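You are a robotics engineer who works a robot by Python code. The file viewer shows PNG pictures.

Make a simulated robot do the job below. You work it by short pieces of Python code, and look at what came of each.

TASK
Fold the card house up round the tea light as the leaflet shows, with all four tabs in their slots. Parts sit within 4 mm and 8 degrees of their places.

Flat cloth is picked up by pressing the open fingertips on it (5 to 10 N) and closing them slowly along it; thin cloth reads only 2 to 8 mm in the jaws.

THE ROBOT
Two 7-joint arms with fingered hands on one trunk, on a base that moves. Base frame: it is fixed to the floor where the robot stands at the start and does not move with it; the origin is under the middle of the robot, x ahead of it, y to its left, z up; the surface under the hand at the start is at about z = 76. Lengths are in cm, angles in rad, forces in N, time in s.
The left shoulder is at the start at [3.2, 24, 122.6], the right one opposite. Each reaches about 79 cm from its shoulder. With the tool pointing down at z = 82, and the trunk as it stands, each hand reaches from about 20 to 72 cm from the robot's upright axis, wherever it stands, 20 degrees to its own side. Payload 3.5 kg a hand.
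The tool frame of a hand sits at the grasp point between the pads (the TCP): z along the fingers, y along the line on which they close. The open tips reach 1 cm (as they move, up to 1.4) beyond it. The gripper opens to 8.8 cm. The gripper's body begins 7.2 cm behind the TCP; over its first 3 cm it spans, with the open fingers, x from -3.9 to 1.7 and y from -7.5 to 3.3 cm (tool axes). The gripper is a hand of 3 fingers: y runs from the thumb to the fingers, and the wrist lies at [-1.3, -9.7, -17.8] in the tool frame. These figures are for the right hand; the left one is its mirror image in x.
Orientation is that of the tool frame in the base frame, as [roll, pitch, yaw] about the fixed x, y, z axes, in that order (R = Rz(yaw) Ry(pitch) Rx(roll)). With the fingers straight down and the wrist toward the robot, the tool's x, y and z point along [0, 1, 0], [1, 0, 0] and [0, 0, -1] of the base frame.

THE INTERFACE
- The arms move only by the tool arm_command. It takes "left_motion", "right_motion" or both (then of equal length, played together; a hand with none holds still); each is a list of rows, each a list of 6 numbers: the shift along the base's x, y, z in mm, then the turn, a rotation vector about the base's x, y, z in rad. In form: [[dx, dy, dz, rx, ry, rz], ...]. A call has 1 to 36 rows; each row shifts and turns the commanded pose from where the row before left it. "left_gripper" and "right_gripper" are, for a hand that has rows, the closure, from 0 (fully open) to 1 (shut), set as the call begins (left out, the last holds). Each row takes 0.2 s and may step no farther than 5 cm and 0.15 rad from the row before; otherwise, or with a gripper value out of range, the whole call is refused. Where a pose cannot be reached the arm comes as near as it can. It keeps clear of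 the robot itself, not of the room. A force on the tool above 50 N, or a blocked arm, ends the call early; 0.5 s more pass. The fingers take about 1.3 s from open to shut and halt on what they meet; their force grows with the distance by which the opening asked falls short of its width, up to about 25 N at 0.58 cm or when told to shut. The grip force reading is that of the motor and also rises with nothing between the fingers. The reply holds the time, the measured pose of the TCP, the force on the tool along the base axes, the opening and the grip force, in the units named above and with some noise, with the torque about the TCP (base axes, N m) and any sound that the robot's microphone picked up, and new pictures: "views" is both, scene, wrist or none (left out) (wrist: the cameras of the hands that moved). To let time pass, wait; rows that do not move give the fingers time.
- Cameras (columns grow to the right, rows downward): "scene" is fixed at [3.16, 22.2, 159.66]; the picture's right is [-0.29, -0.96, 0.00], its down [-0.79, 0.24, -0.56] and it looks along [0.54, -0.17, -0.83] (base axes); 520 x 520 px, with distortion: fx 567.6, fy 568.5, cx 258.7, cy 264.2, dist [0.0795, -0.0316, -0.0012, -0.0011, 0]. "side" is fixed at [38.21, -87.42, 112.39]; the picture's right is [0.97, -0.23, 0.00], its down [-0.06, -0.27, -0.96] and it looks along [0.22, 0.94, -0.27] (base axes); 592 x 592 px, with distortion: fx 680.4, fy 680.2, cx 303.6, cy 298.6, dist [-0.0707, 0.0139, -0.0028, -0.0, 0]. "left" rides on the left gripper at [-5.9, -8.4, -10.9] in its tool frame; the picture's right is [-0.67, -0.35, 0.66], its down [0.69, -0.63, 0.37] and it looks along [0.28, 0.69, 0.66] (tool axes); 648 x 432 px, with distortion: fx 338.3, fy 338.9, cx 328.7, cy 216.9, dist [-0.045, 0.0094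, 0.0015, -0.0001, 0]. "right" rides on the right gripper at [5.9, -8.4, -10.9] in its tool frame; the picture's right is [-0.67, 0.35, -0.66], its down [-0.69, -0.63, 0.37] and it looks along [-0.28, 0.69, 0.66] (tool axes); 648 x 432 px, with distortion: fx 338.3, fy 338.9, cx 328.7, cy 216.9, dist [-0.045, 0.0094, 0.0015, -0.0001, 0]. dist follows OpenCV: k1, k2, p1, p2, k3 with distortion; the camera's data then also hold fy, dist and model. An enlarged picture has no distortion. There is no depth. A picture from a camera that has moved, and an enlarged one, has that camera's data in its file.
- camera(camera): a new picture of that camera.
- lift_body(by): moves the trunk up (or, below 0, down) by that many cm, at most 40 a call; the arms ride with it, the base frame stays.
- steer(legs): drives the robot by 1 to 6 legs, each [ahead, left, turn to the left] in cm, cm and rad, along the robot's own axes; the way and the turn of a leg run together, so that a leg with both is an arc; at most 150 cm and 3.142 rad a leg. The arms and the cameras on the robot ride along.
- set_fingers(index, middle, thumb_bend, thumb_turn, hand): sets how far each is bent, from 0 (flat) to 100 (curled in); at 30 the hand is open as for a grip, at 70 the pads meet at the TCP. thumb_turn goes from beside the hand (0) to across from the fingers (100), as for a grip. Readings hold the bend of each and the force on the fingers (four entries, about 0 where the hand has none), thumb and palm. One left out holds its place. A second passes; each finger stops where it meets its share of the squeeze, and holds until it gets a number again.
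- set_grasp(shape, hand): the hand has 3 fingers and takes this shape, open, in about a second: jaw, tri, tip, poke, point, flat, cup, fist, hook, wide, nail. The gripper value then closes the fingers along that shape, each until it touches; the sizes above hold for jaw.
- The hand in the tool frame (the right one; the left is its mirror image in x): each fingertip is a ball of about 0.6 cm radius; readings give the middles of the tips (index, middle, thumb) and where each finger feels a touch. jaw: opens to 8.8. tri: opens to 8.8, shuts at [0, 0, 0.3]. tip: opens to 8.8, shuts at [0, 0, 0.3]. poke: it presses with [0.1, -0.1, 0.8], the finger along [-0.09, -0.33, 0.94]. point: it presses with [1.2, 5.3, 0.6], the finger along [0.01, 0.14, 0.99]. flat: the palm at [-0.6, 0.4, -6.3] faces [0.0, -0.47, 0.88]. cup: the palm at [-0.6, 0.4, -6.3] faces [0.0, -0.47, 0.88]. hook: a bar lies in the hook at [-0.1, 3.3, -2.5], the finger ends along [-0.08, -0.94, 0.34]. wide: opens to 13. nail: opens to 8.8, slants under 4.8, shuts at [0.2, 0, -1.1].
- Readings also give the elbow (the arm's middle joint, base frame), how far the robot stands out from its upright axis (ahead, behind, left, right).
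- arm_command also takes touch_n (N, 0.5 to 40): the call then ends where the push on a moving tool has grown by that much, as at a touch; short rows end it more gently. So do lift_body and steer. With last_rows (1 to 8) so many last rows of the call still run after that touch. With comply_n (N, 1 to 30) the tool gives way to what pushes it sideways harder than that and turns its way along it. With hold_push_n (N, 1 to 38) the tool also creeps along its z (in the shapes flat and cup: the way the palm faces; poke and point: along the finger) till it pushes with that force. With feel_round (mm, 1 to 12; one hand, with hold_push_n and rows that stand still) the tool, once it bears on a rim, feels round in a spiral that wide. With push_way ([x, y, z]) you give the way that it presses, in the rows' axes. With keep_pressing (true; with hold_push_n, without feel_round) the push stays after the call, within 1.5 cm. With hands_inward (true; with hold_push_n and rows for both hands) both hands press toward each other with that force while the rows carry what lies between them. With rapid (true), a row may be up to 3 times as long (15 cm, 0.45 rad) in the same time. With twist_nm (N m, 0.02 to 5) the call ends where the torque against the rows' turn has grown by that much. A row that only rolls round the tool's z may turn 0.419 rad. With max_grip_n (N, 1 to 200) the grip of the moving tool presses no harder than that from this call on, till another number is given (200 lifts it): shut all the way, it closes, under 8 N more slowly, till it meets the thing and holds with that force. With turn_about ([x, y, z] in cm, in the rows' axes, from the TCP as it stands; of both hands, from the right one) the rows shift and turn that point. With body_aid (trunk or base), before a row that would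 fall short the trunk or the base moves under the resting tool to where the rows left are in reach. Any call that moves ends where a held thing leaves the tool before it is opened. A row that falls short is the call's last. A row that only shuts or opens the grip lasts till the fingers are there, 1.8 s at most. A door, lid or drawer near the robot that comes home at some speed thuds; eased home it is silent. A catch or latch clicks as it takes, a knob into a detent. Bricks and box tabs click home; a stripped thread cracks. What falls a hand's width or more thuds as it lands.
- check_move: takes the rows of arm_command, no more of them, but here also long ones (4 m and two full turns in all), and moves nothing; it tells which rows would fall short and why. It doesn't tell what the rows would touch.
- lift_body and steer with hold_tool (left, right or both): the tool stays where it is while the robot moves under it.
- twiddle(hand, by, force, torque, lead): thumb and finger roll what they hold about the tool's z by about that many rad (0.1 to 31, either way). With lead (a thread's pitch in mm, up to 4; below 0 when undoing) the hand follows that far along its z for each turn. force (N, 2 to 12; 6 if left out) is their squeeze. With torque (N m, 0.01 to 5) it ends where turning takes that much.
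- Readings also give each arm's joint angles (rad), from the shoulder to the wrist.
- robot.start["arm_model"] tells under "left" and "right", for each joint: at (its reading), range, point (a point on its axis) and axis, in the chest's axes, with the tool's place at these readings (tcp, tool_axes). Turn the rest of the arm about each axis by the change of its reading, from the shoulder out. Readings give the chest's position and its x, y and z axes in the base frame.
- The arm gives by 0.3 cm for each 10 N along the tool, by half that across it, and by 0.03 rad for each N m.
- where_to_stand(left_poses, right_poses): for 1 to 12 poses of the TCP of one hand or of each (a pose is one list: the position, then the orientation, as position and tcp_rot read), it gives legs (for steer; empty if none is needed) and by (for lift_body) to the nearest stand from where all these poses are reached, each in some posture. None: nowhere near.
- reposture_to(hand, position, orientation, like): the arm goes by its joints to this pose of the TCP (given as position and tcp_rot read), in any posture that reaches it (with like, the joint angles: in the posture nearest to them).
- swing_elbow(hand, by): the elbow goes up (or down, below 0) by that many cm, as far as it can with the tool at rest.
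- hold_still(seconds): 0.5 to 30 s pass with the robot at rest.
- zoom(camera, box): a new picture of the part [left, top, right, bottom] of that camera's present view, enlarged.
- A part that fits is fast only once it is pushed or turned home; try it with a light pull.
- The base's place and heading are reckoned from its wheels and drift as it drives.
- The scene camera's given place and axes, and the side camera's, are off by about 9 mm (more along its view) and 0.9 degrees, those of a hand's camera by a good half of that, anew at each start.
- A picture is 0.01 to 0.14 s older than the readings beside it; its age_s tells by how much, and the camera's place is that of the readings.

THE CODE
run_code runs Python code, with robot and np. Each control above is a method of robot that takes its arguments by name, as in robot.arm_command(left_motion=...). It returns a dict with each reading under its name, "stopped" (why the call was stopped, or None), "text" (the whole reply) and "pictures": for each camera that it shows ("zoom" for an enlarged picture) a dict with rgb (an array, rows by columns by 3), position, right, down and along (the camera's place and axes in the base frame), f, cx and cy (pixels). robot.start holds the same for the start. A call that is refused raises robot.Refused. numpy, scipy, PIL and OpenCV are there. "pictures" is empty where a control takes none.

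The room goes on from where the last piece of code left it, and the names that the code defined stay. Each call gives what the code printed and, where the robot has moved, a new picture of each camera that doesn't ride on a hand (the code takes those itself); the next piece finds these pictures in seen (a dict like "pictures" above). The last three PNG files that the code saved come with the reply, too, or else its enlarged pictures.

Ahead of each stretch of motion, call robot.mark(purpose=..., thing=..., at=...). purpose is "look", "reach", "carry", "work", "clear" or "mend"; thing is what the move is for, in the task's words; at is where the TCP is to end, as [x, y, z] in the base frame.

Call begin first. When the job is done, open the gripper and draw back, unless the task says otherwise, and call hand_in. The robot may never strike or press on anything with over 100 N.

Request:
begin()

```text
The code runs in /workdir/runs/start0.
t: 0.0
left_position: [37.71, 27.92, 98.48]
left_tcp_rot: [-3.14, -0.001, 1.572]
left_wrist_force: [-0.4, -0.2, 0.3]
left_torque: [0.02, 0.0, 0.03]
left_opening: 8.76
left_grasp_force: 0.0
left_shape: jaw
left_bend: [30.0, 30.0, 30.0, 97.0]
left_finger forces: [0.0, 0.1, 0.1, 0.0, 0.0, 0.0]
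left_fingertips: [[-0.54, 4.87, 0.19], [0.93, 4.95, 0.27], [0.05, -4.97, 0.22]]
left_joint angles: [0.18, 0.325, 0.14, 2.431, 1.267, -2.426, 1.127]
left_elbow: [9.68, 33.69, 94.95]
right_position: [55.14, -13.27, 102.24]
right_tcp_rot: [-3.141, 0.0, 1.57]
right_wrist_force: [-0.5, -0.3, 0.2]
right_torque: [0.01, -0.03, 0.01]
right_opening: 8.75
right_grasp_force: 0.0
right_shape: jaw
right_bend: [30.0, 30.0, 30.0, 97.0]
right_finger forces: [0.1, 0.0, 0.1, 0.0, 0.1, 0.1]
right_fingertips: [[0.52, 4.92, 0.2], [-0.88, 4.97, 0.28], [-0.02, -5.03, 0.13]]
right_joint angles: [1.681, 0.941, -1.682, 1.782, -2.442, 1.197, -2.026]
right_elbow: [31.23, -37.65, 129.98]
trunk travel left (down, up): [-30.3, 15.2]
robot x, y, heading: [-0.33, 0.48, 0.003]
stands out: [61.6, 23.0, 39.9, 44.9]
chest position: [-0.81, 0.05, 122.76]
chest axes: [[0.9979, 0.0, -0.0648], [0.0, 1.0, -0.0002], [0.0648, 0.0002, 0.9979]]
at 0 s; pictures: scene, side
```

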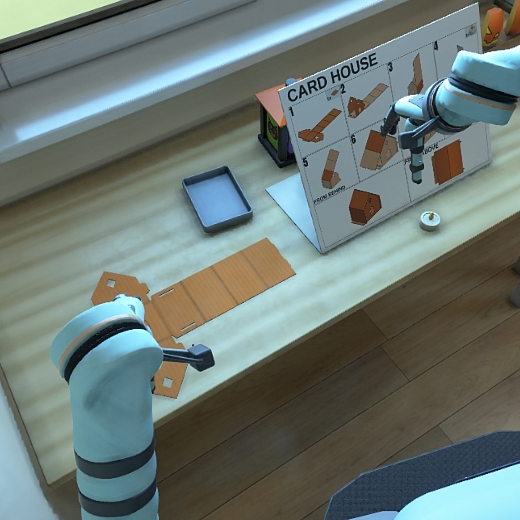

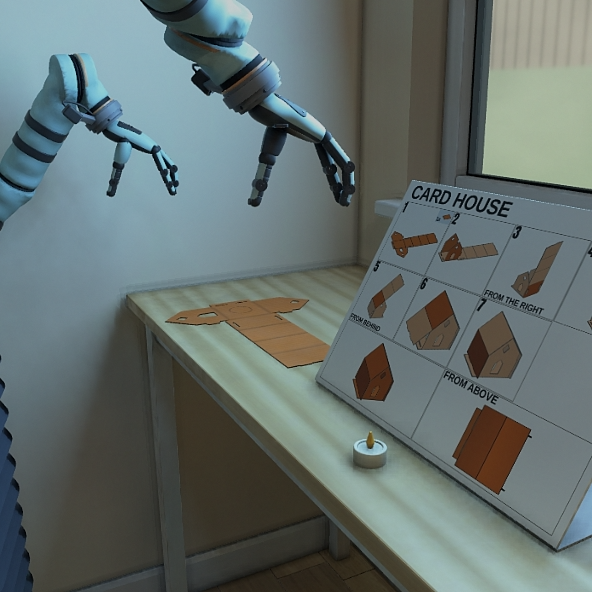

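```python
from PIL import Image
def save(p,n):
    Image.fromarray(np.asarray(p['rgb']).astype('uint8')).save(n)
def Z(cam,box,n):
    r=robot.zoom(camera=cam,box=box); p=r['pictures']['zoom']; save(p,n); return p
z1=Z('side',[310,170,592,452],'a.png')
z2=Z('scene',[270,10,510,250],'b.png')
z3=Z('scene',[70,200,310,440],'c.png')
print(z1['rgb'].shape, {k:v for k,v in z1.items() if k!='rgb'})
print(robot.start.keys())
print(robot.start['arm_model'])
```

```text
(592, 592, 3) {'position': array([ 38.21, -87.42, 112.39]), 'right': array([ 0.9732, -0.2298,  0.    ]), 'down': array([-0.0626, -0.2653, -0.9621]), 'along': array([ 0.221 ,  0.9364, -0.2726]), 'f': 1403.2, 'cx': -13.3, 'cy': 268.5, 'age_s': 0.048}
dict_keys(['stopped', 'text', 't', 'left_position', 'left_tcp_rot', 'left_wrist_force', 'left_torque', 'left_opening', 'left_grasp_force', 'left_shape', 'left_bend', 'left_finger forces', 'left_fingertips', 'left_joint angles', 'left_elbow', 'right_position', 'right_tcp_rot', 'right_wrist_force', 'right_torque', 'right_opening', 'right_grasp_force', 'right_shape', 'right_bend', 'right_finger forces', 'right_fingertips', 'right_joint angles', 'right_elbow', 'trunk travel left (down, up)', 'robot x, y, heading', 'stands out', 'chest position', 'chest axes', 'pictures', 'arm_model'])
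{'left': {'at': [0.1789, 0.32498, 0.1398, 2.43089, 1.26641, -2.42636, 1.12661], 'range': [[-1.15192, 2.96706], [-0.40143, 2.56563], [-2.56563, 2.56563], [0.03491, 2.51327], [-2.86234, 2.86234], [-2.86234, 2.86234], [-3.00197, 3.00197]], 'point': [[3.71, 17.28, 0.11], [4.07, 24.01, 0.14], [5.69, 26.85, -8.28], [12.3, 33.72, -27.3], [19.33, 32.78, -20.84], [29.02, 29.16, -4.38], [32.61, 29.16, -8.55]], 'axis': [[0.0007, -0.9553, -0.2957], [0.9836, -0.0526, 0.1723], [-0.1801, -0.3148, 0.9319], [0.1423, -0.9458, -0.292], [-0.4985, 0.1864, -0.8466], [-0.9189, -0.372, -0.1317], [-0.6528, -0.0001, 0.7575]], 'slides': [False, False, False, False, False, False, False], 'tcp': [39.85, 27.89, -21.49], 'tool_axes': [[0.0001, 1.0, 0.0002], [0.9979, -0.0001, 0.0655], [0.0655, 0.0002, -0.9979]]}, 'right': {'at': [1.68075, 0.94091, -1.6825, 1.78163, -2.44259, 1.19764, -2.02545], 'range': [[-1.15192, 2.96706], [-0.40143, 2.56563], [-2.56563, 2.56563], [0.03491, 2.51327], [-2.86234, 2.86234], [-2.86234, 2.86234], [-3.00197, 3.00197]], 'point': [[3.71, -17.32, 0.1], [5.69, -23.41, 2.22], [12.88, -28.34, 4.59], [31.4, -37.67, 9.32], [37.89, -31.03, 6.91], [46.12, -14.6, 0.57], [49.71, -14.6, -3.6]], 'axis': [[-0.0007, -0.9554, 0.2953], [0.112, -0.2936, -0.9494], [0.7961, -0.5453, 0.2625], [-0.0449, 0.3793, 0.9242], [0.4237, 0.8451, -0.3262], [-0.2625, 0.3813, -0.8864], [0.6527, -0.0001, -0.7576]], 'slides': [False, False, False, False, False, False, False], 'tcp': [56.96, -13.33, -16.54], 'tool_axes': [[0.0011, 1.0, 0.0008], [0.9979, -0.0011, 0.0654], [0.0654, 0.0007, -0.9979]]}}
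at 0 s; pictures: a.png, b.png, c.png
```

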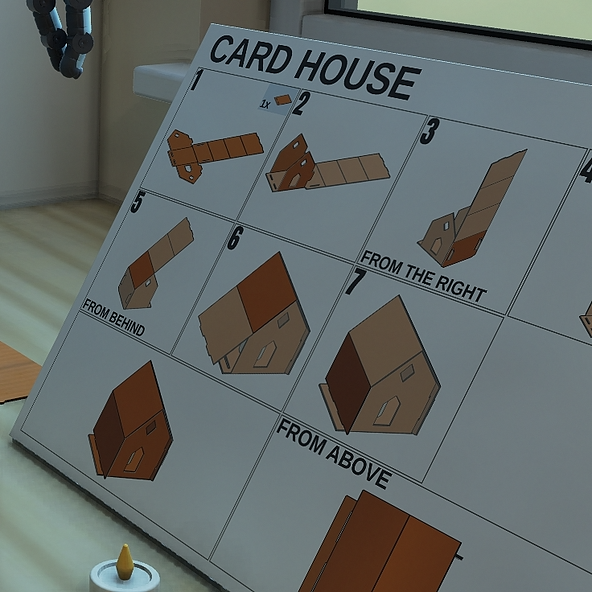

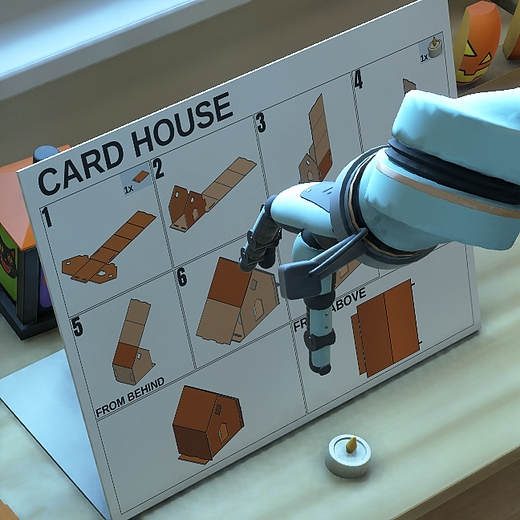

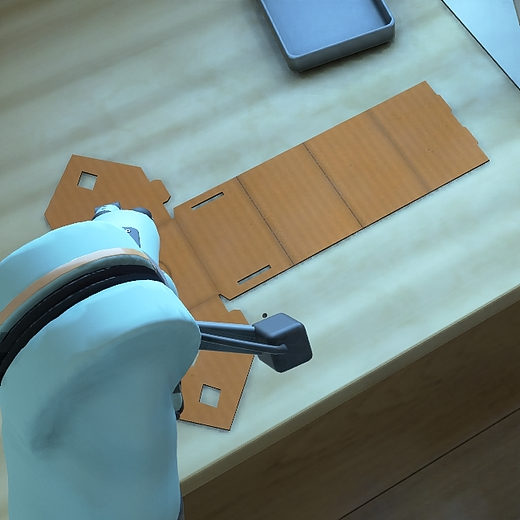

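```python
z=Z('side',[370,200,470,300],'a.png')
z=Z('side',[445,210,545,310],'b.png')
z=Z('side',[340,250,440,350],'c.png')
```

```text
at 0 s; pictures: a.png, b.png, c.png
```

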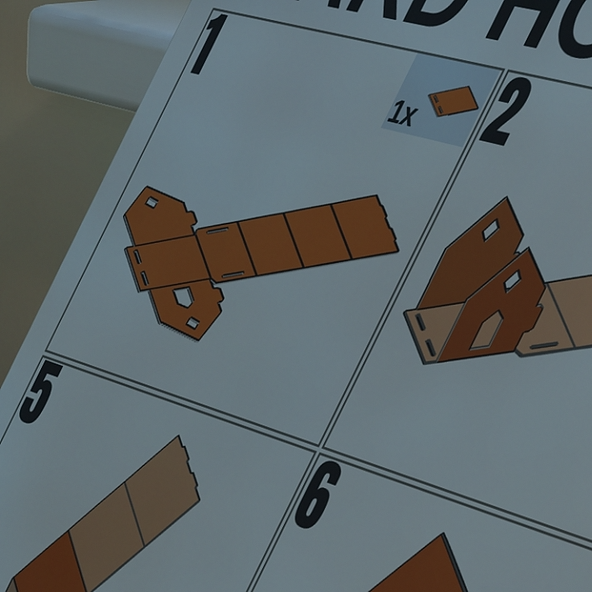

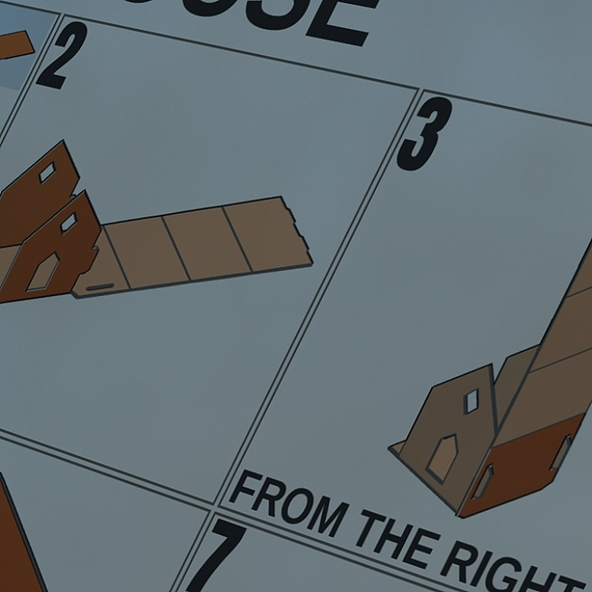

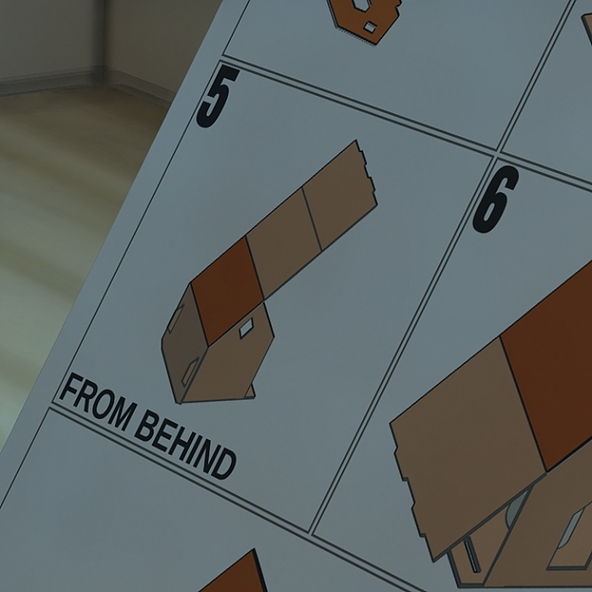

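```python
z=Z('side',[390,270,490,370],'a.png')
z=Z('side',[445,295,545,395],'b.png')
z=Z('side',[330,320,430,420],'c.png')
```

```text
at 0 s; pictures: a.png, b.png, c.png
```

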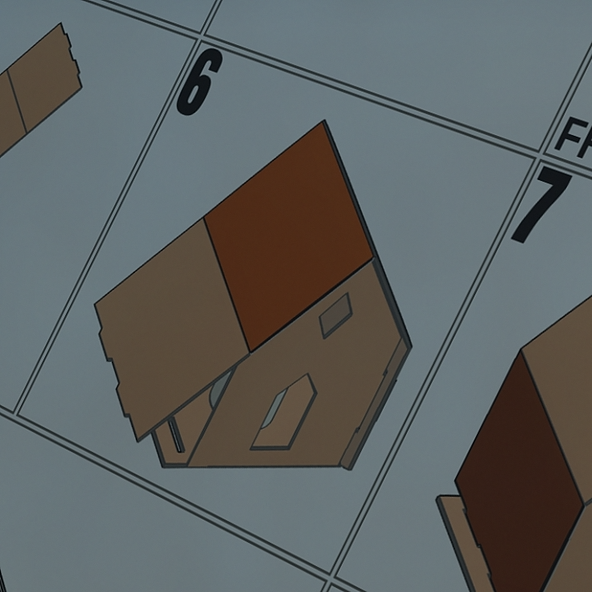

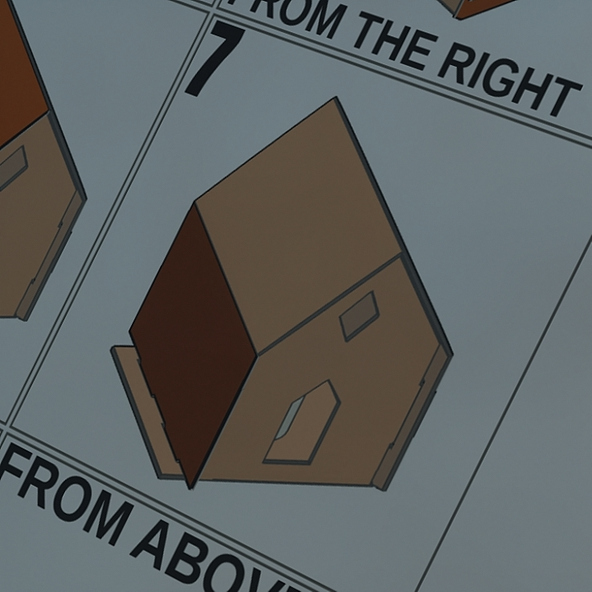

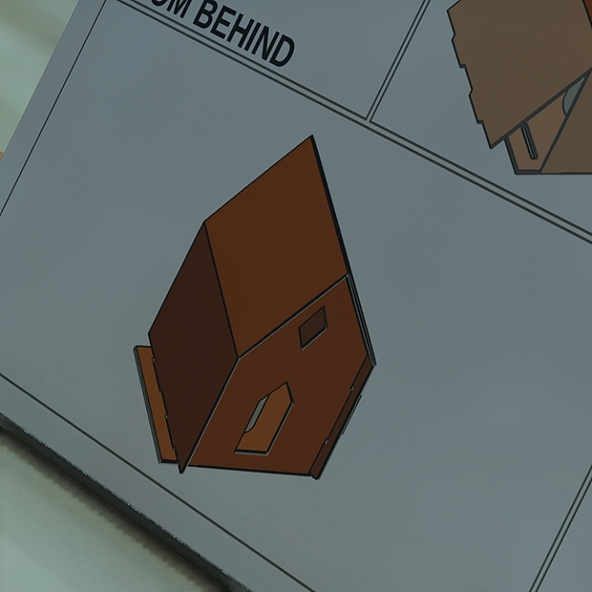

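```python
def C(cam,n):
    r=robot.camera(camera=cam); p=r['pictures'][cam]; save(p,n); return p
pl0=C('left','a.png'); pr0=C('right','b.png')
z=Z('side',[150,250,340,440],'c.png')
print({k:v for k,v in pl0.items() if k!='rgb'})
```

```text
{'position': array([ 29.32,  21.99, 109.37]), 'right': array([-0.3495, -0.6703, -0.6547]), 'down': array([-0.631 ,  0.6849, -0.3644]), 'along': array([ 0.6926,  0.2858, -0.6623]), 'f': 338.3, 'cx': 328.7, 'cy': 216.9, 'fy': 338.9, 'dist': array([-0.045 ,  0.0094,  0.0015, -0.0001,  0.    ]), 'model': 'radial', 'age_s': 0.038}
at 0 s; pictures: a.png, b.png, c.png
```

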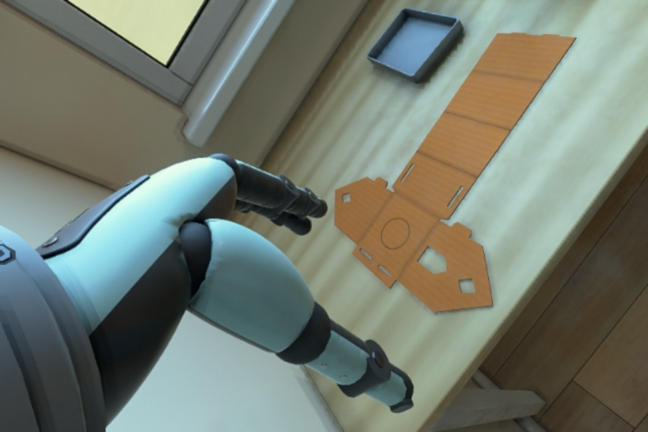

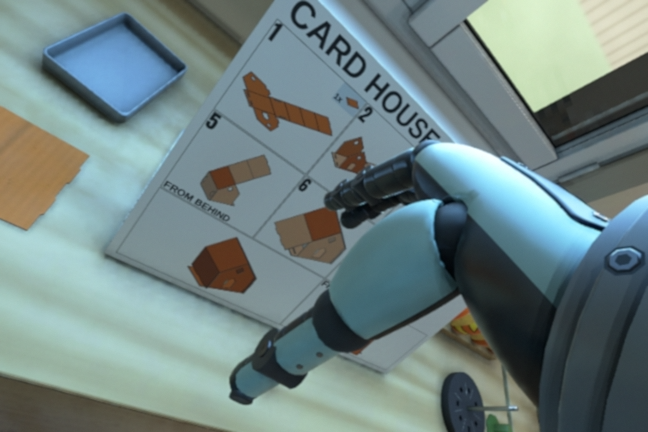

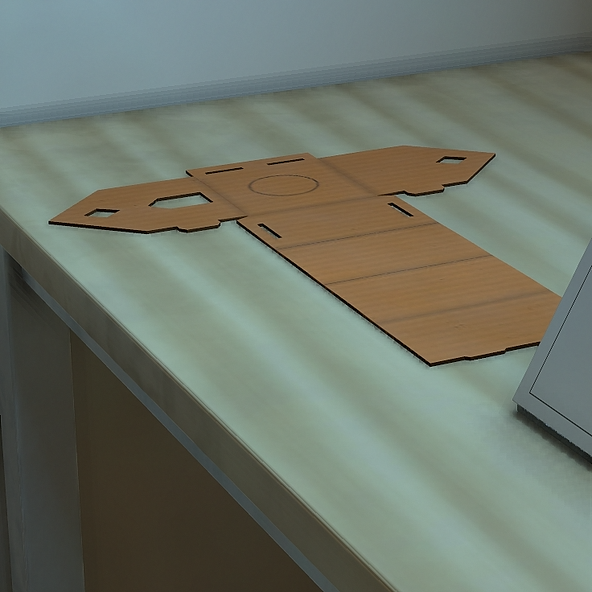

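```python
zl1=Z('left',[325,150,505,330],'a.png')
zl2=Z('left',[380,20,590,230],'b.png')
z=Z('scene',[410,10,490,90],'c.png')
print(zl1['rgb'].shape,{k:v for k,v in zl1.items() if k!='rgb'})
```

```text
(436, 648, 3) {'position': array([ 29.32,  21.99, 109.37]), 'right': array([-0.3495, -0.6703, -0.6547]), 'down': array([-0.631 ,  0.6849, -0.3644]), 'along': array([ 0.6926,  0.2858, -0.6623]), 'f': 809.5, 'cx': 114.1, 'cy': 162.3, 'age_s': 0.038}
at 0 s; pictures: a.png, b.png, c.png
```

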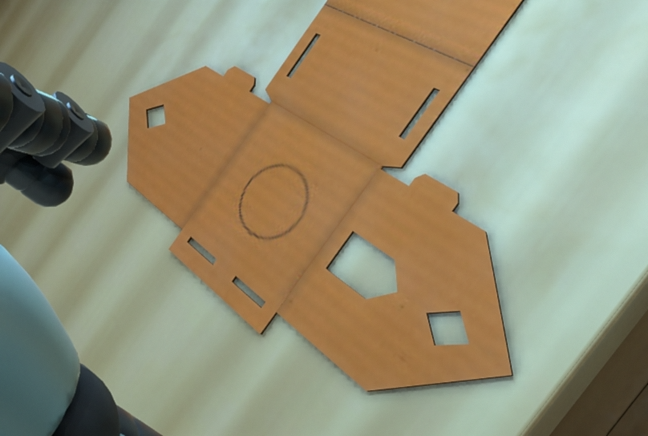

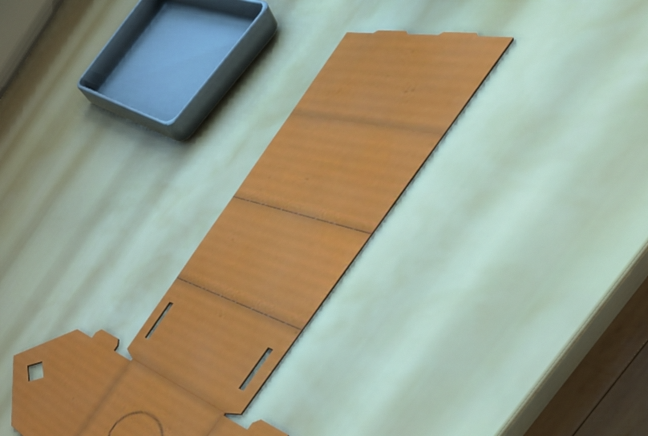

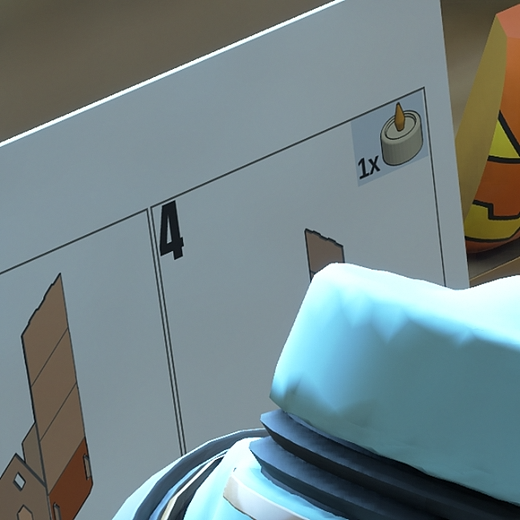

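```python
import cv2
def Kof(p):
    return np.array([[p['f'],0,p['cx']],[0,p.get('fy',p['f']),p['cy']],[0,0,1.]])
def Rof(p): 
    return np.array([p['right'],p['down'],p['along']],float)
def proj(p,X):
    X=np.asarray(X,float).reshape(-1,3)
    c=(X-np.asarray(p['position']))@Rof(p).T
    x=c[:,0]/c[:,2]; y=c[:,1]/c[:,2]
    d=p.get('dist',None)
    if d is not None:
        k1,k2,p1,p2,k3=d; r2=x*x+y*y; rad=1+k1*r2+k2*r2**2+k3*r2**3
        x,y=x*rad+2*p1*x*y+p2*(r2+2*x*x), y*rad+p1*(r2+2*y*y)+2*p2*x*y
    return np.stack([p['f']*x+p['cx'],p.get('fy',p['f'])*y+p['cy']],1)
def ray(p,uv):
    uv=np.asarray(uv,float).reshape(-1,1,2)
    d=p.get('dist',None)
    n=cv2.undistortPoints(uv,Kof(p),None if d is None else np.asarray(d,float)).reshape(-1,2)
    v=np.c_[n,np.ones(len(n))]@np.linalg.inv(Rof(p)).T
    return v/np.linalg.norm(v,axis=1,keepdims=True)
def onz(p,uv,z):
    v=ray(p,uv); o=np.asarray(p['position'],float)
    return o+v*((z-o[2])/v[:,2])[:,None]
def tri(obs):
    A=np.zeros((3,3));b=np.zeros(3)
    for p,uv in obs:
        v=ray(p,uv)[0];M=np.eye(3)-np.outer(v,v);A+=M;b+=M@np.asarray(p['position'],float)
    X=np.linalg.solve(A,b)
    return X,[np.linalg.norm(np.cross(ray(p,uv)[0],X-p['position'])) for p,uv in obs]
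def top(p,x0,x1,y0,y1,z,s=25,grid=True):
    # picture: up = +x, right = -y
    xs=np.arange(x1,x0,-1/s); ys=np.arange(y1,y0,-1/s)
    X,Y=np.meshgrid(xs,ys,indexing='ij')
    uv=proj(p,np.c_[X.ravel(),Y.ravel(),np.full(X.size,z)]).astype('float32')
    im=cv2.remap(np.asarray(p['rgb']).astype('uint8'),uv[:,0].reshape(X.shape),uv[:,1].reshape(X.shape),cv2.INTER_CUBIC)
    if grid:
        for x in range(int(np.ceil(x0)),int(x1)+1):
            if x%2==0:
                r=int(round((x1-x)*s)); cv2.line(im,(0,r),(12,r),(255,0,0),1); cv2.putText(im,str(x),(14,r+4),0,0.4,(255,0,0),1)
        for y in range(int(np.ceil(y0)),int(y1)+1):
            if y%2==0:
                c=int(round((y1-y)*s)); cv2.line(im,(c,0),(c,12),(255,0,0),1); cv2.putText(im,str(y),(c-8,24),0,0.4,(255,0,0),1)
    return im
sc0=robot.start['pictures']['scene']; sd0=robot.start['pictures']['side']
Image.fromarray(top(pl0,34,68,0,42,76.2)).save('a.png')
Image.fromarray(top(z3,34,68,0,42,76.2)).save('b.png')
zs=Z('side',[150,250,340,440],'d.png')
Image.fromarray(top(zs,34,68,0,42,76.2)).save('c.png')
```

```text
at 0 s; pictures: b.png, d.png, c.png
```

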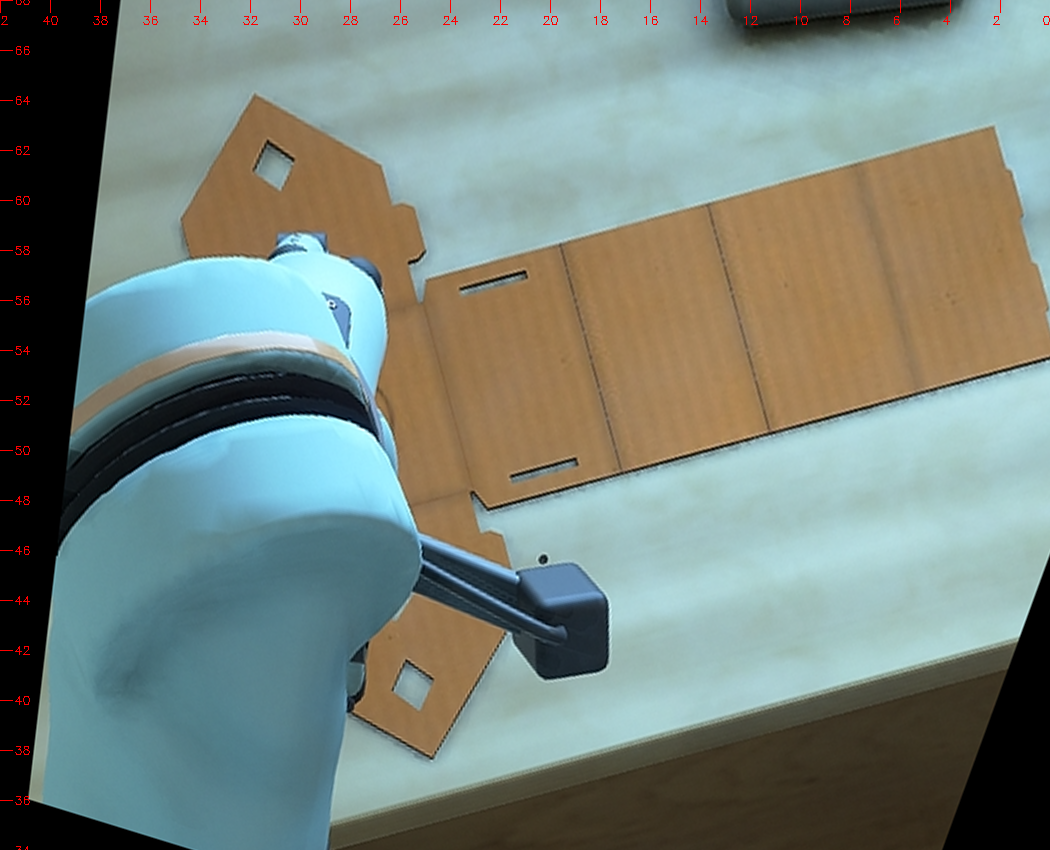

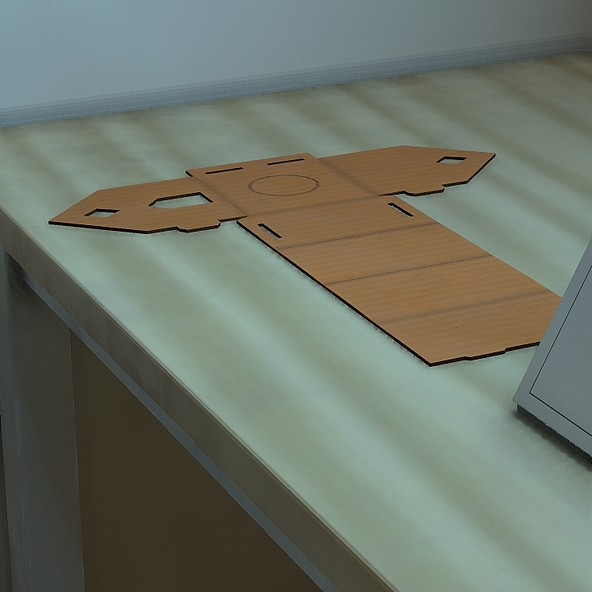

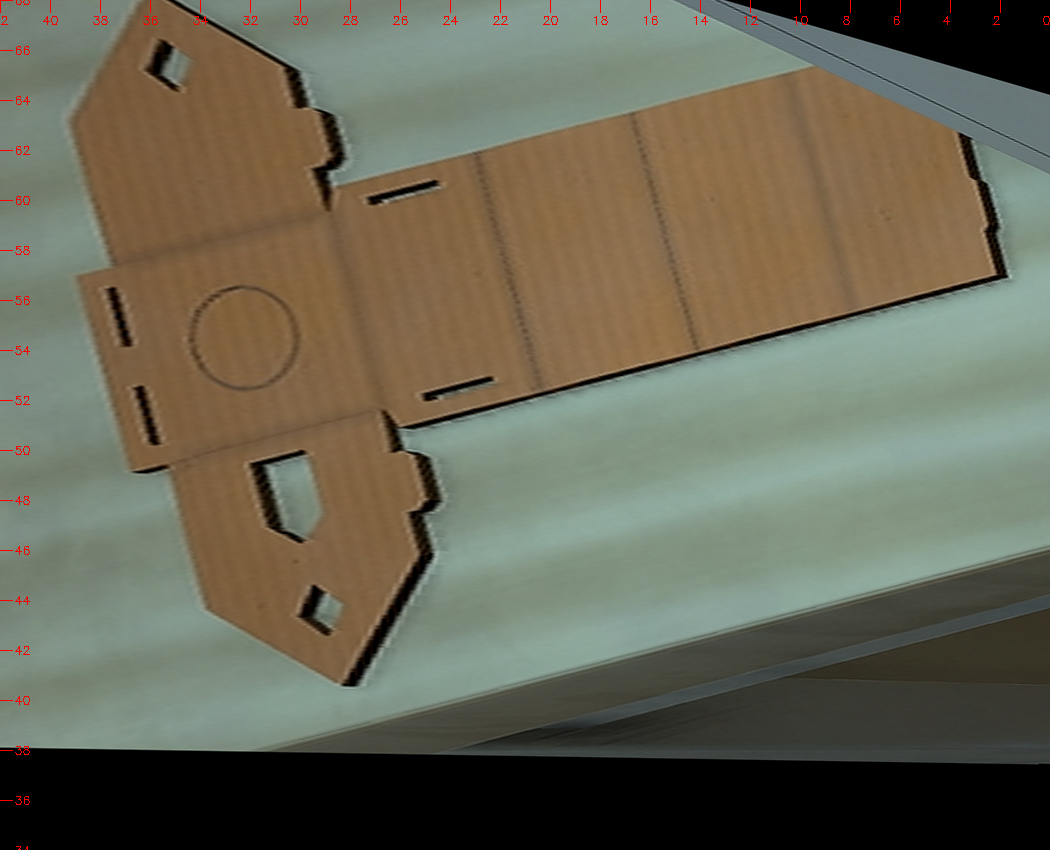

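```python
Image.fromarray(top(zl1,36,68,16,40,76.2,s=35)).save('a.png')
Image.fromarray(top(zl2,44,68,-4,28,76.2,s=35)).save('b.png')
Image.fromarray(top(sc0,25,95,-45,50,76.0,s=11)).save('c.png')
```

```text
at 0 s; pictures: a.png, b.png, c.png
```

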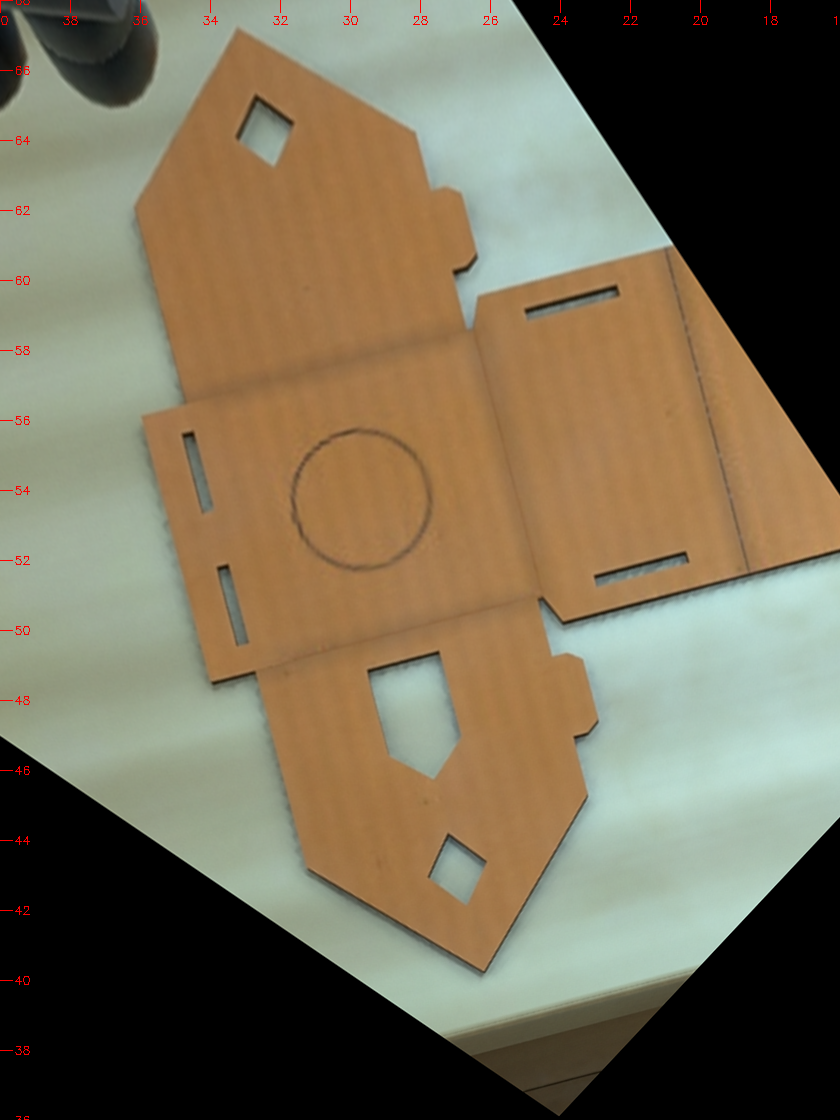

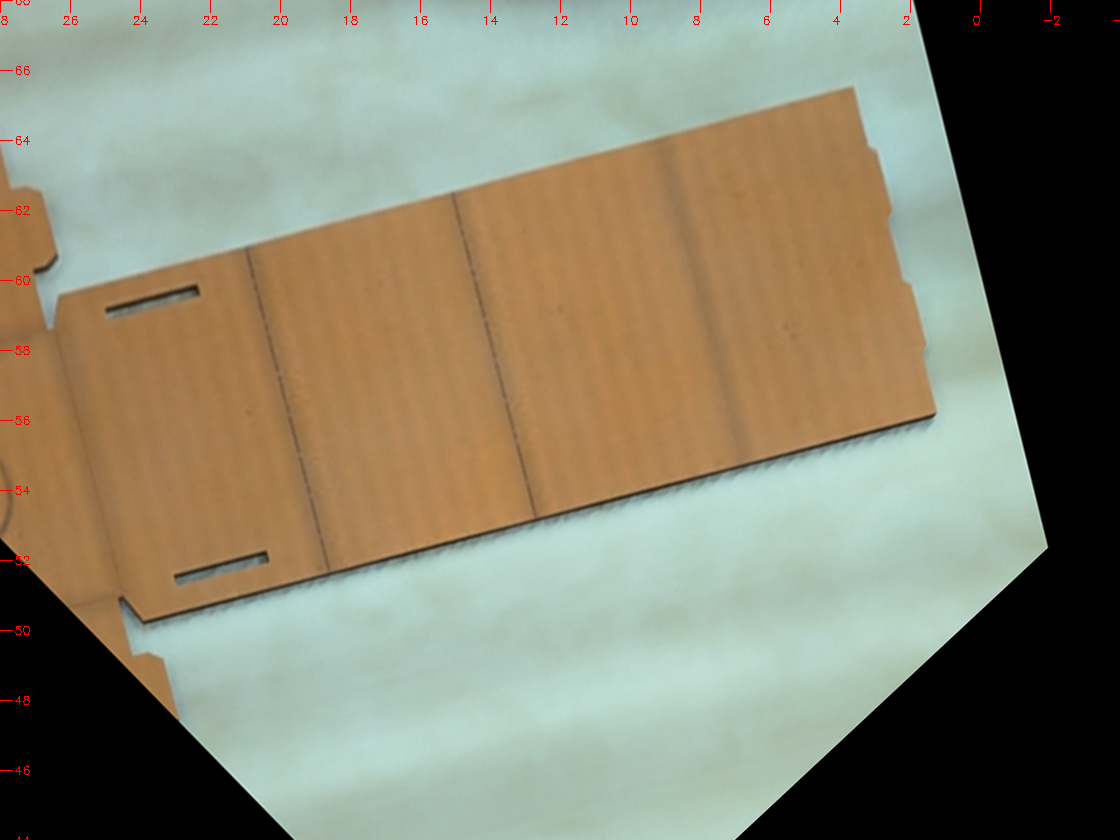

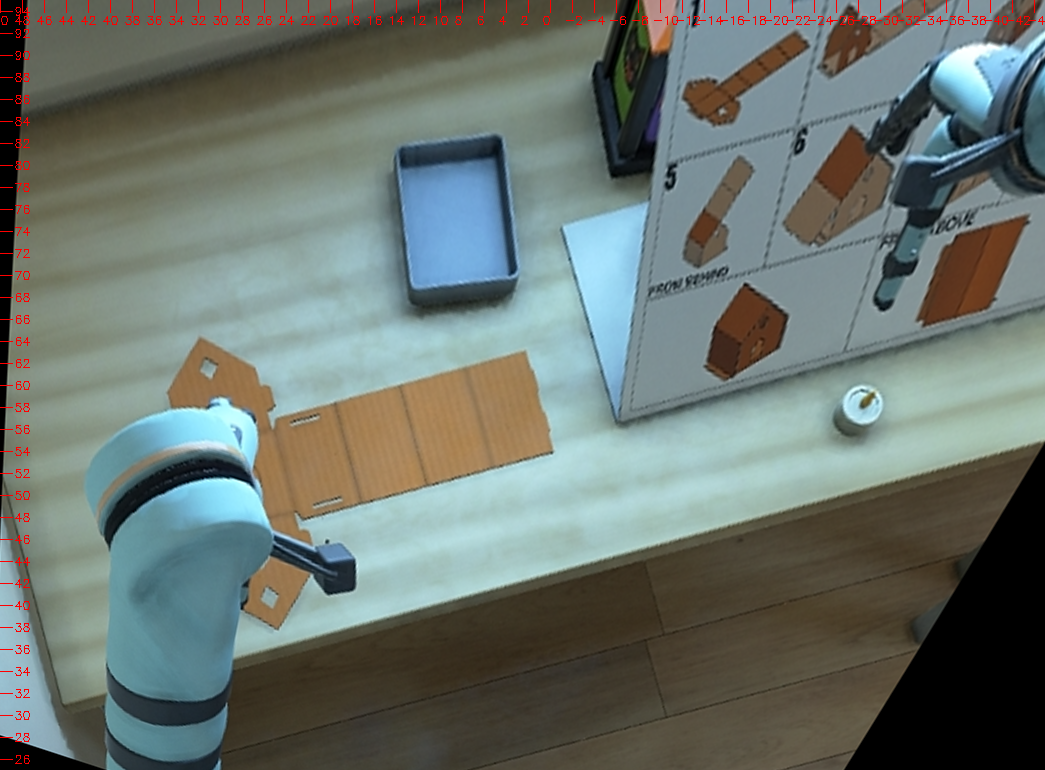

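```python
zsa=Z('side',[160,280,250,370],'a.png')
zsb=Z('side',[230,270,330,370],'b.png')
zla=Z('left',[400,235,508,315],'c.png')
```

```text
at 0 s; pictures: a.png, b.png, c.png
```

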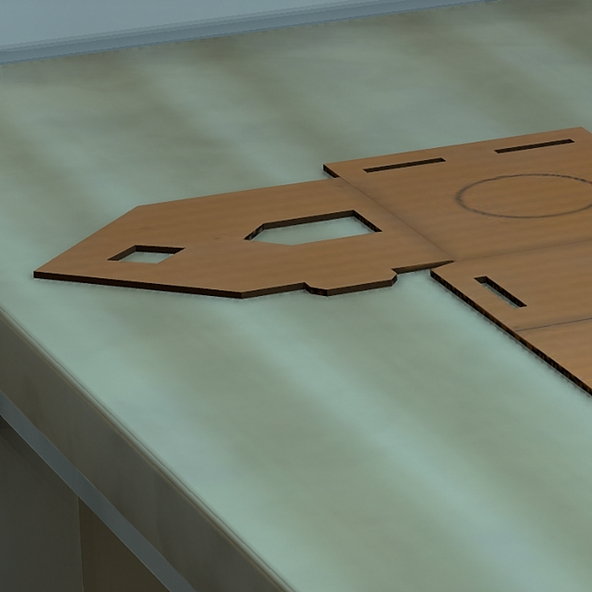

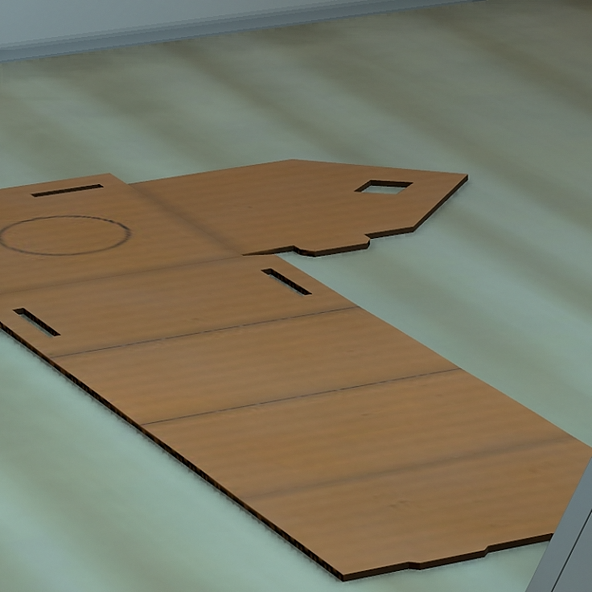

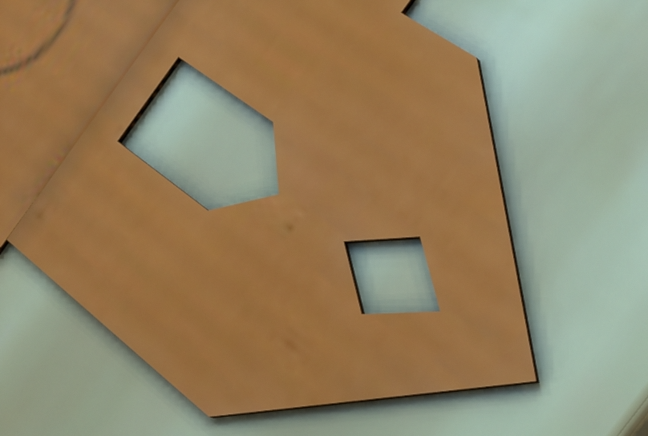

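```python
from scipy.optimize import least_squares
from scipy.spatial.transform import Rotation as Rot
obs0=[('side',zsa,dict(ft=(34,271),fle=(138,206),fre=(241,292),ffl=(323,164),fbl=(582,127),wf=(430,269),flr=(340,177))),
('side',zsb,dict(bt=(468,174),ble=(291,159),bre=(415,227),fbl=(108,173),wb=(274,254),c1b=(358,306),c2b=(462,369),c1f=(49,358),c2f=(140,425),ef=(343,574))),
('left',zl1,dict(bt=(129,97),ble=(127,183),bre=(206,66),fbl=(169,247),ffl=(261,333),flr=(277,313),fle=(367,391),ft=(512,375),fre=(486,232),wf=(401,167),wb=(266,90),c1b=(327,5),c1f=(473,67))),
('left',zl2,dict(ef=(513,38),eb=(346,33),c2f=(371,234),c2b=(234,197),c1f=(301,331),c1b=(177,279))),
('scene',z3,dict(bt=(72,155),ble=(44,216),bre=(140,166),wb=(174,207),wf=(229,299),ft=(230,429),c1b=(237,177),c1f=(293,265),c2b=(303,143),c2f=(362,228),eb=(426,81),ef=(489,160)))]
def corr(p,d):
    q=dict(p); R=Rof(p); U,_,Vt=np.linalg.svd(R); R=U@Vt
    R2=Rot.from_rotvec(d[3:]).as_matrix()@R
    q['right'],q['down'],q['along']=R2; q['position']=np.asarray(p['position'])+R.T@d[:3]
    return q
names=sorted({k for _,_,o in obs0 for k in o})
cams=['side','left','scene']
def res(x):
    D={c:x[6*i:6*i+6] for i,c in enumerate(cams)}
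    P=dict(zip(names,x[18:].reshape(-1,3)))
    r=[]
    for c,p,o in obs0:
        q=corr(p,D[c])
        for k,uv in o.items(): r+=list((proj(q,P[k])[0]-uv)/0.8)
    for c in cams:
        s=0.55 if c=='left' else 1
        r+=list(D[c][:3]/(0.6*s))+list(D[c][3:]/(0.01*s))
    for k in ['ffl','fbl','wf','wb','flr']: r.append((P[k][2]-P['ffl'][2])/0.03)
    r.append((P['ffl'][2]-76.2)/1.0)
    return np.array(r)
P0=[]
for k in names:
    for c,p,o in obs0:
        if k in o and c=='left': P0.append(onz(p,o[k],76.2)[0]);break
s=least_squares(res,np.r_[np.zeros(18),np.ravel(P0)])
print(s.cost,np.round(s.x[:18].reshape(3,6),4))
PP=dict(zip(names,s.x[18:].reshape(-1,3)))
for k in names: print(k,np.round(PP[k],2))
```

```text
20.26784680449829 [[-0.069   0.0833 -0.1332  0.0095  0.0012 -0.0019]
 [ 0.0479 -0.0674 -0.1898  0.0019 -0.0023  0.0029]
 [-0.6766 -0.1209  0.2902 -0.0159  0.0114 -0.0085]]
ble [62.31 36.32 75.65]
bre [64.6  28.11 75.64]
bt [67.55 33.27 75.67]
c1b [61.21 20.83 75.66]
c1f [51.86 18.41 75.65]
c2b [62.87 14.82 75.63]
c2f [53.46 12.38 75.66]
eb [65.99  3.21 75.68]
ef [56.52  0.74 75.7 ]
fbl [56.28 35.91 75.72]
ffl [48.59 33.94 75.71]
fle [43.23 31.18 75.7 ]
flr [48.92 32.7  75.68]
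fre [45.38 23.05 75.69]
ft [40.23 26.03 75.71]
wb [59.8  26.25 75.7 ]
wf [50.39 23.78 75.7 ]
at 0 s; pictures: none, as the robot has not moved
```

```python
zh1=Z('side',[240,110,370,240],'a.png')
zh2=Z('left',[340,340,448,420],'b.png')
zh3=Z('left',[240,165,348,245],'c.png')
```

```text
at 0 s; pictures: a.png, b.png, c.png
```

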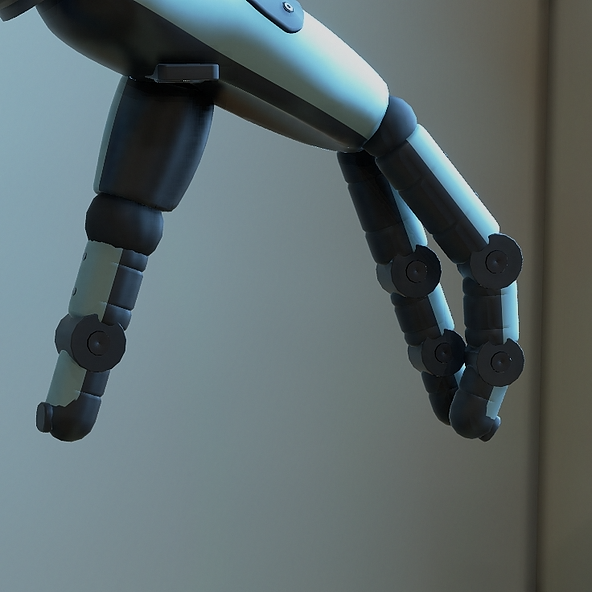

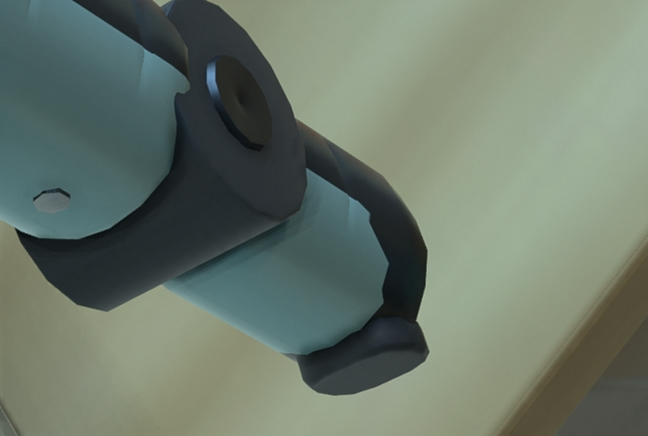

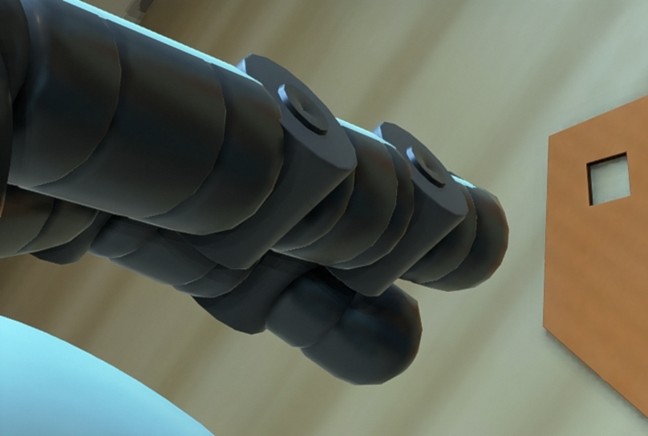

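```python
DC={c:s.x[6*i:6*i+6].copy() for i,c in enumerate(cams)}
DC['right']=np.zeros(6)
zw=Z('scene',[0,320,200,520],'a.png')
zw2=Z('side',[0,200,392,592],'b.png')
zt=Z('scene',[390,180,470,260],'c.png')
O=np.array([53.9,29.5]); th=np.radians(14.55)
A=np.array([np.cos(th),np.sin(th)]);B=np.array([-np.sin(th),np.cos(th)])
def ab(X): 
    X=np.atleast_2d(X); return np.round(np.c_[(X[:,:2]-O)@A,(X[:,:2]-O)@B,X[:,2]],2)
for k in names: print(k,ab(PP[k]))
```

```text
ble [[ 9.86  4.49 75.65]]
bre [[10.01 -4.03 75.64]]
bt [[14.16  0.22 75.67]]
c1b [[  4.9  -10.23  75.66]]
c1f [[ -4.76 -10.22  75.65]]
c2b [[  5.   -16.46  75.63]]
c2f [[ -4.73 -16.46  75.66]]
eb [[  5.1  -28.48  75.68]]
ef [[ -4.69 -28.49  75.7 ]]
fbl [[ 3.91  5.61 75.72]]
ffl [[-4.03  5.63 75.71]]
fle [[-9.91  4.31 75.7 ]]
flr [[-4.02  4.35 75.68]]
fre [[-9.87 -4.1  75.69]]
ft [[-14.1    0.08  75.71]]
wb [[ 4.89 -4.63 75.7 ]]
wf [[-4.83 -4.65 75.7 ]]
at 0 s; pictures: a.png, b.png, c.png
```

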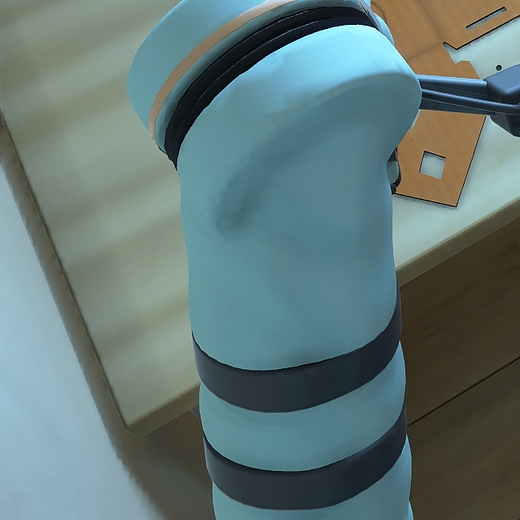

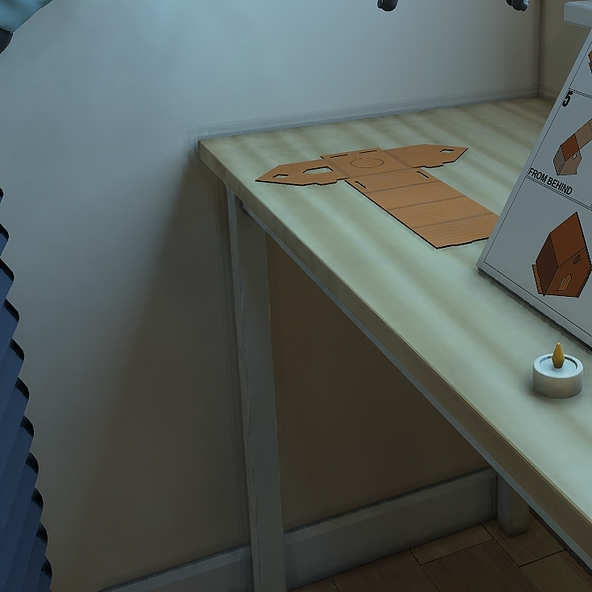

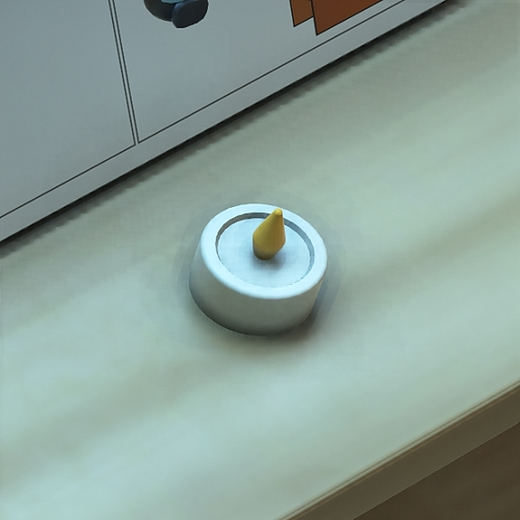

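```python
S=lambda p: corr(p,DC['side']); SC=lambda p: corr(p,DC['scene'])
print('table corner',ab(onz(SC(zw),[(125,424)],75.5)),ab(onz(S(zw2),[(199,140)],75.5)))
print('wall base',ab(onz(S(zw2),[(420,545),(470,533),(330,580)],0)))
print('wall base top 8',ab(onz(S(zw2),[(105,590),(250,545),(490,468)],8)))
print('room corner @75.5',ab(onz(S(zw2),[(538,97)],75.5)))
zt2=Z('side',[335,415,405,485],'a.png')
print('leaflet',ab(onz(SC(sc0),[(322,253),(491,165),(265,188)],75.5)),ab(onz(S(sd0),[(316,381),(558,551)],75.5)))
print('leaflet top',[ (np.round(X,1),ab(X),e) for X,e in [tri([(SC(sc0),(279,89)),(S(sd0),(412,180))])]])
print('tray',ab(onz(SC(sc0),[(207,236),(252,218)],75.5)))
print('robot',ab(np.array([0,0,0.])),'left elbow',ab(np.array(robot.start['left_elbow'])))
```

```text
table corner [[-15.63  21.04  75.5 ]] [[-15.61  20.86  75.5 ]]
wall base [[15.98 20.68  0.  ]
 [24.93 19.45  0.  ]
 [-0.49 19.81  0.  ]]
wall base top 8 [[-33.75  24.19   8.  ]
 [-11.94  23.95   8.  ]
 [ 31.45  24.11   8.  ]]
room corner @75.5 [[37.4 20.2 75.5]]
leaflet [[ -3.34 -35.16  75.5 ]
 [ -3.54 -76.53  75.5 ]
 [ 15.87 -34.87  75.5 ]] [[ -3.35 -34.35  75.5 ]
 [ -2.89 -76.51  75.5 ]]
leaflet top [(array([ 73.5,  -1.3, 102. ]), array([[ 11.21, -34.71, 102.02]]), [np.float64(0.1530917317573417), np.float64(0.15309173175731786)])]
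tray [[ 11.42 -19.23  75.5 ]
 [ 10.64 -28.65  75.5 ]]
robot [[-59.58 -15.01   0.  ]] left elbow [[-41.75  15.16  94.95]]
at 0 s; pictures: a.png
```

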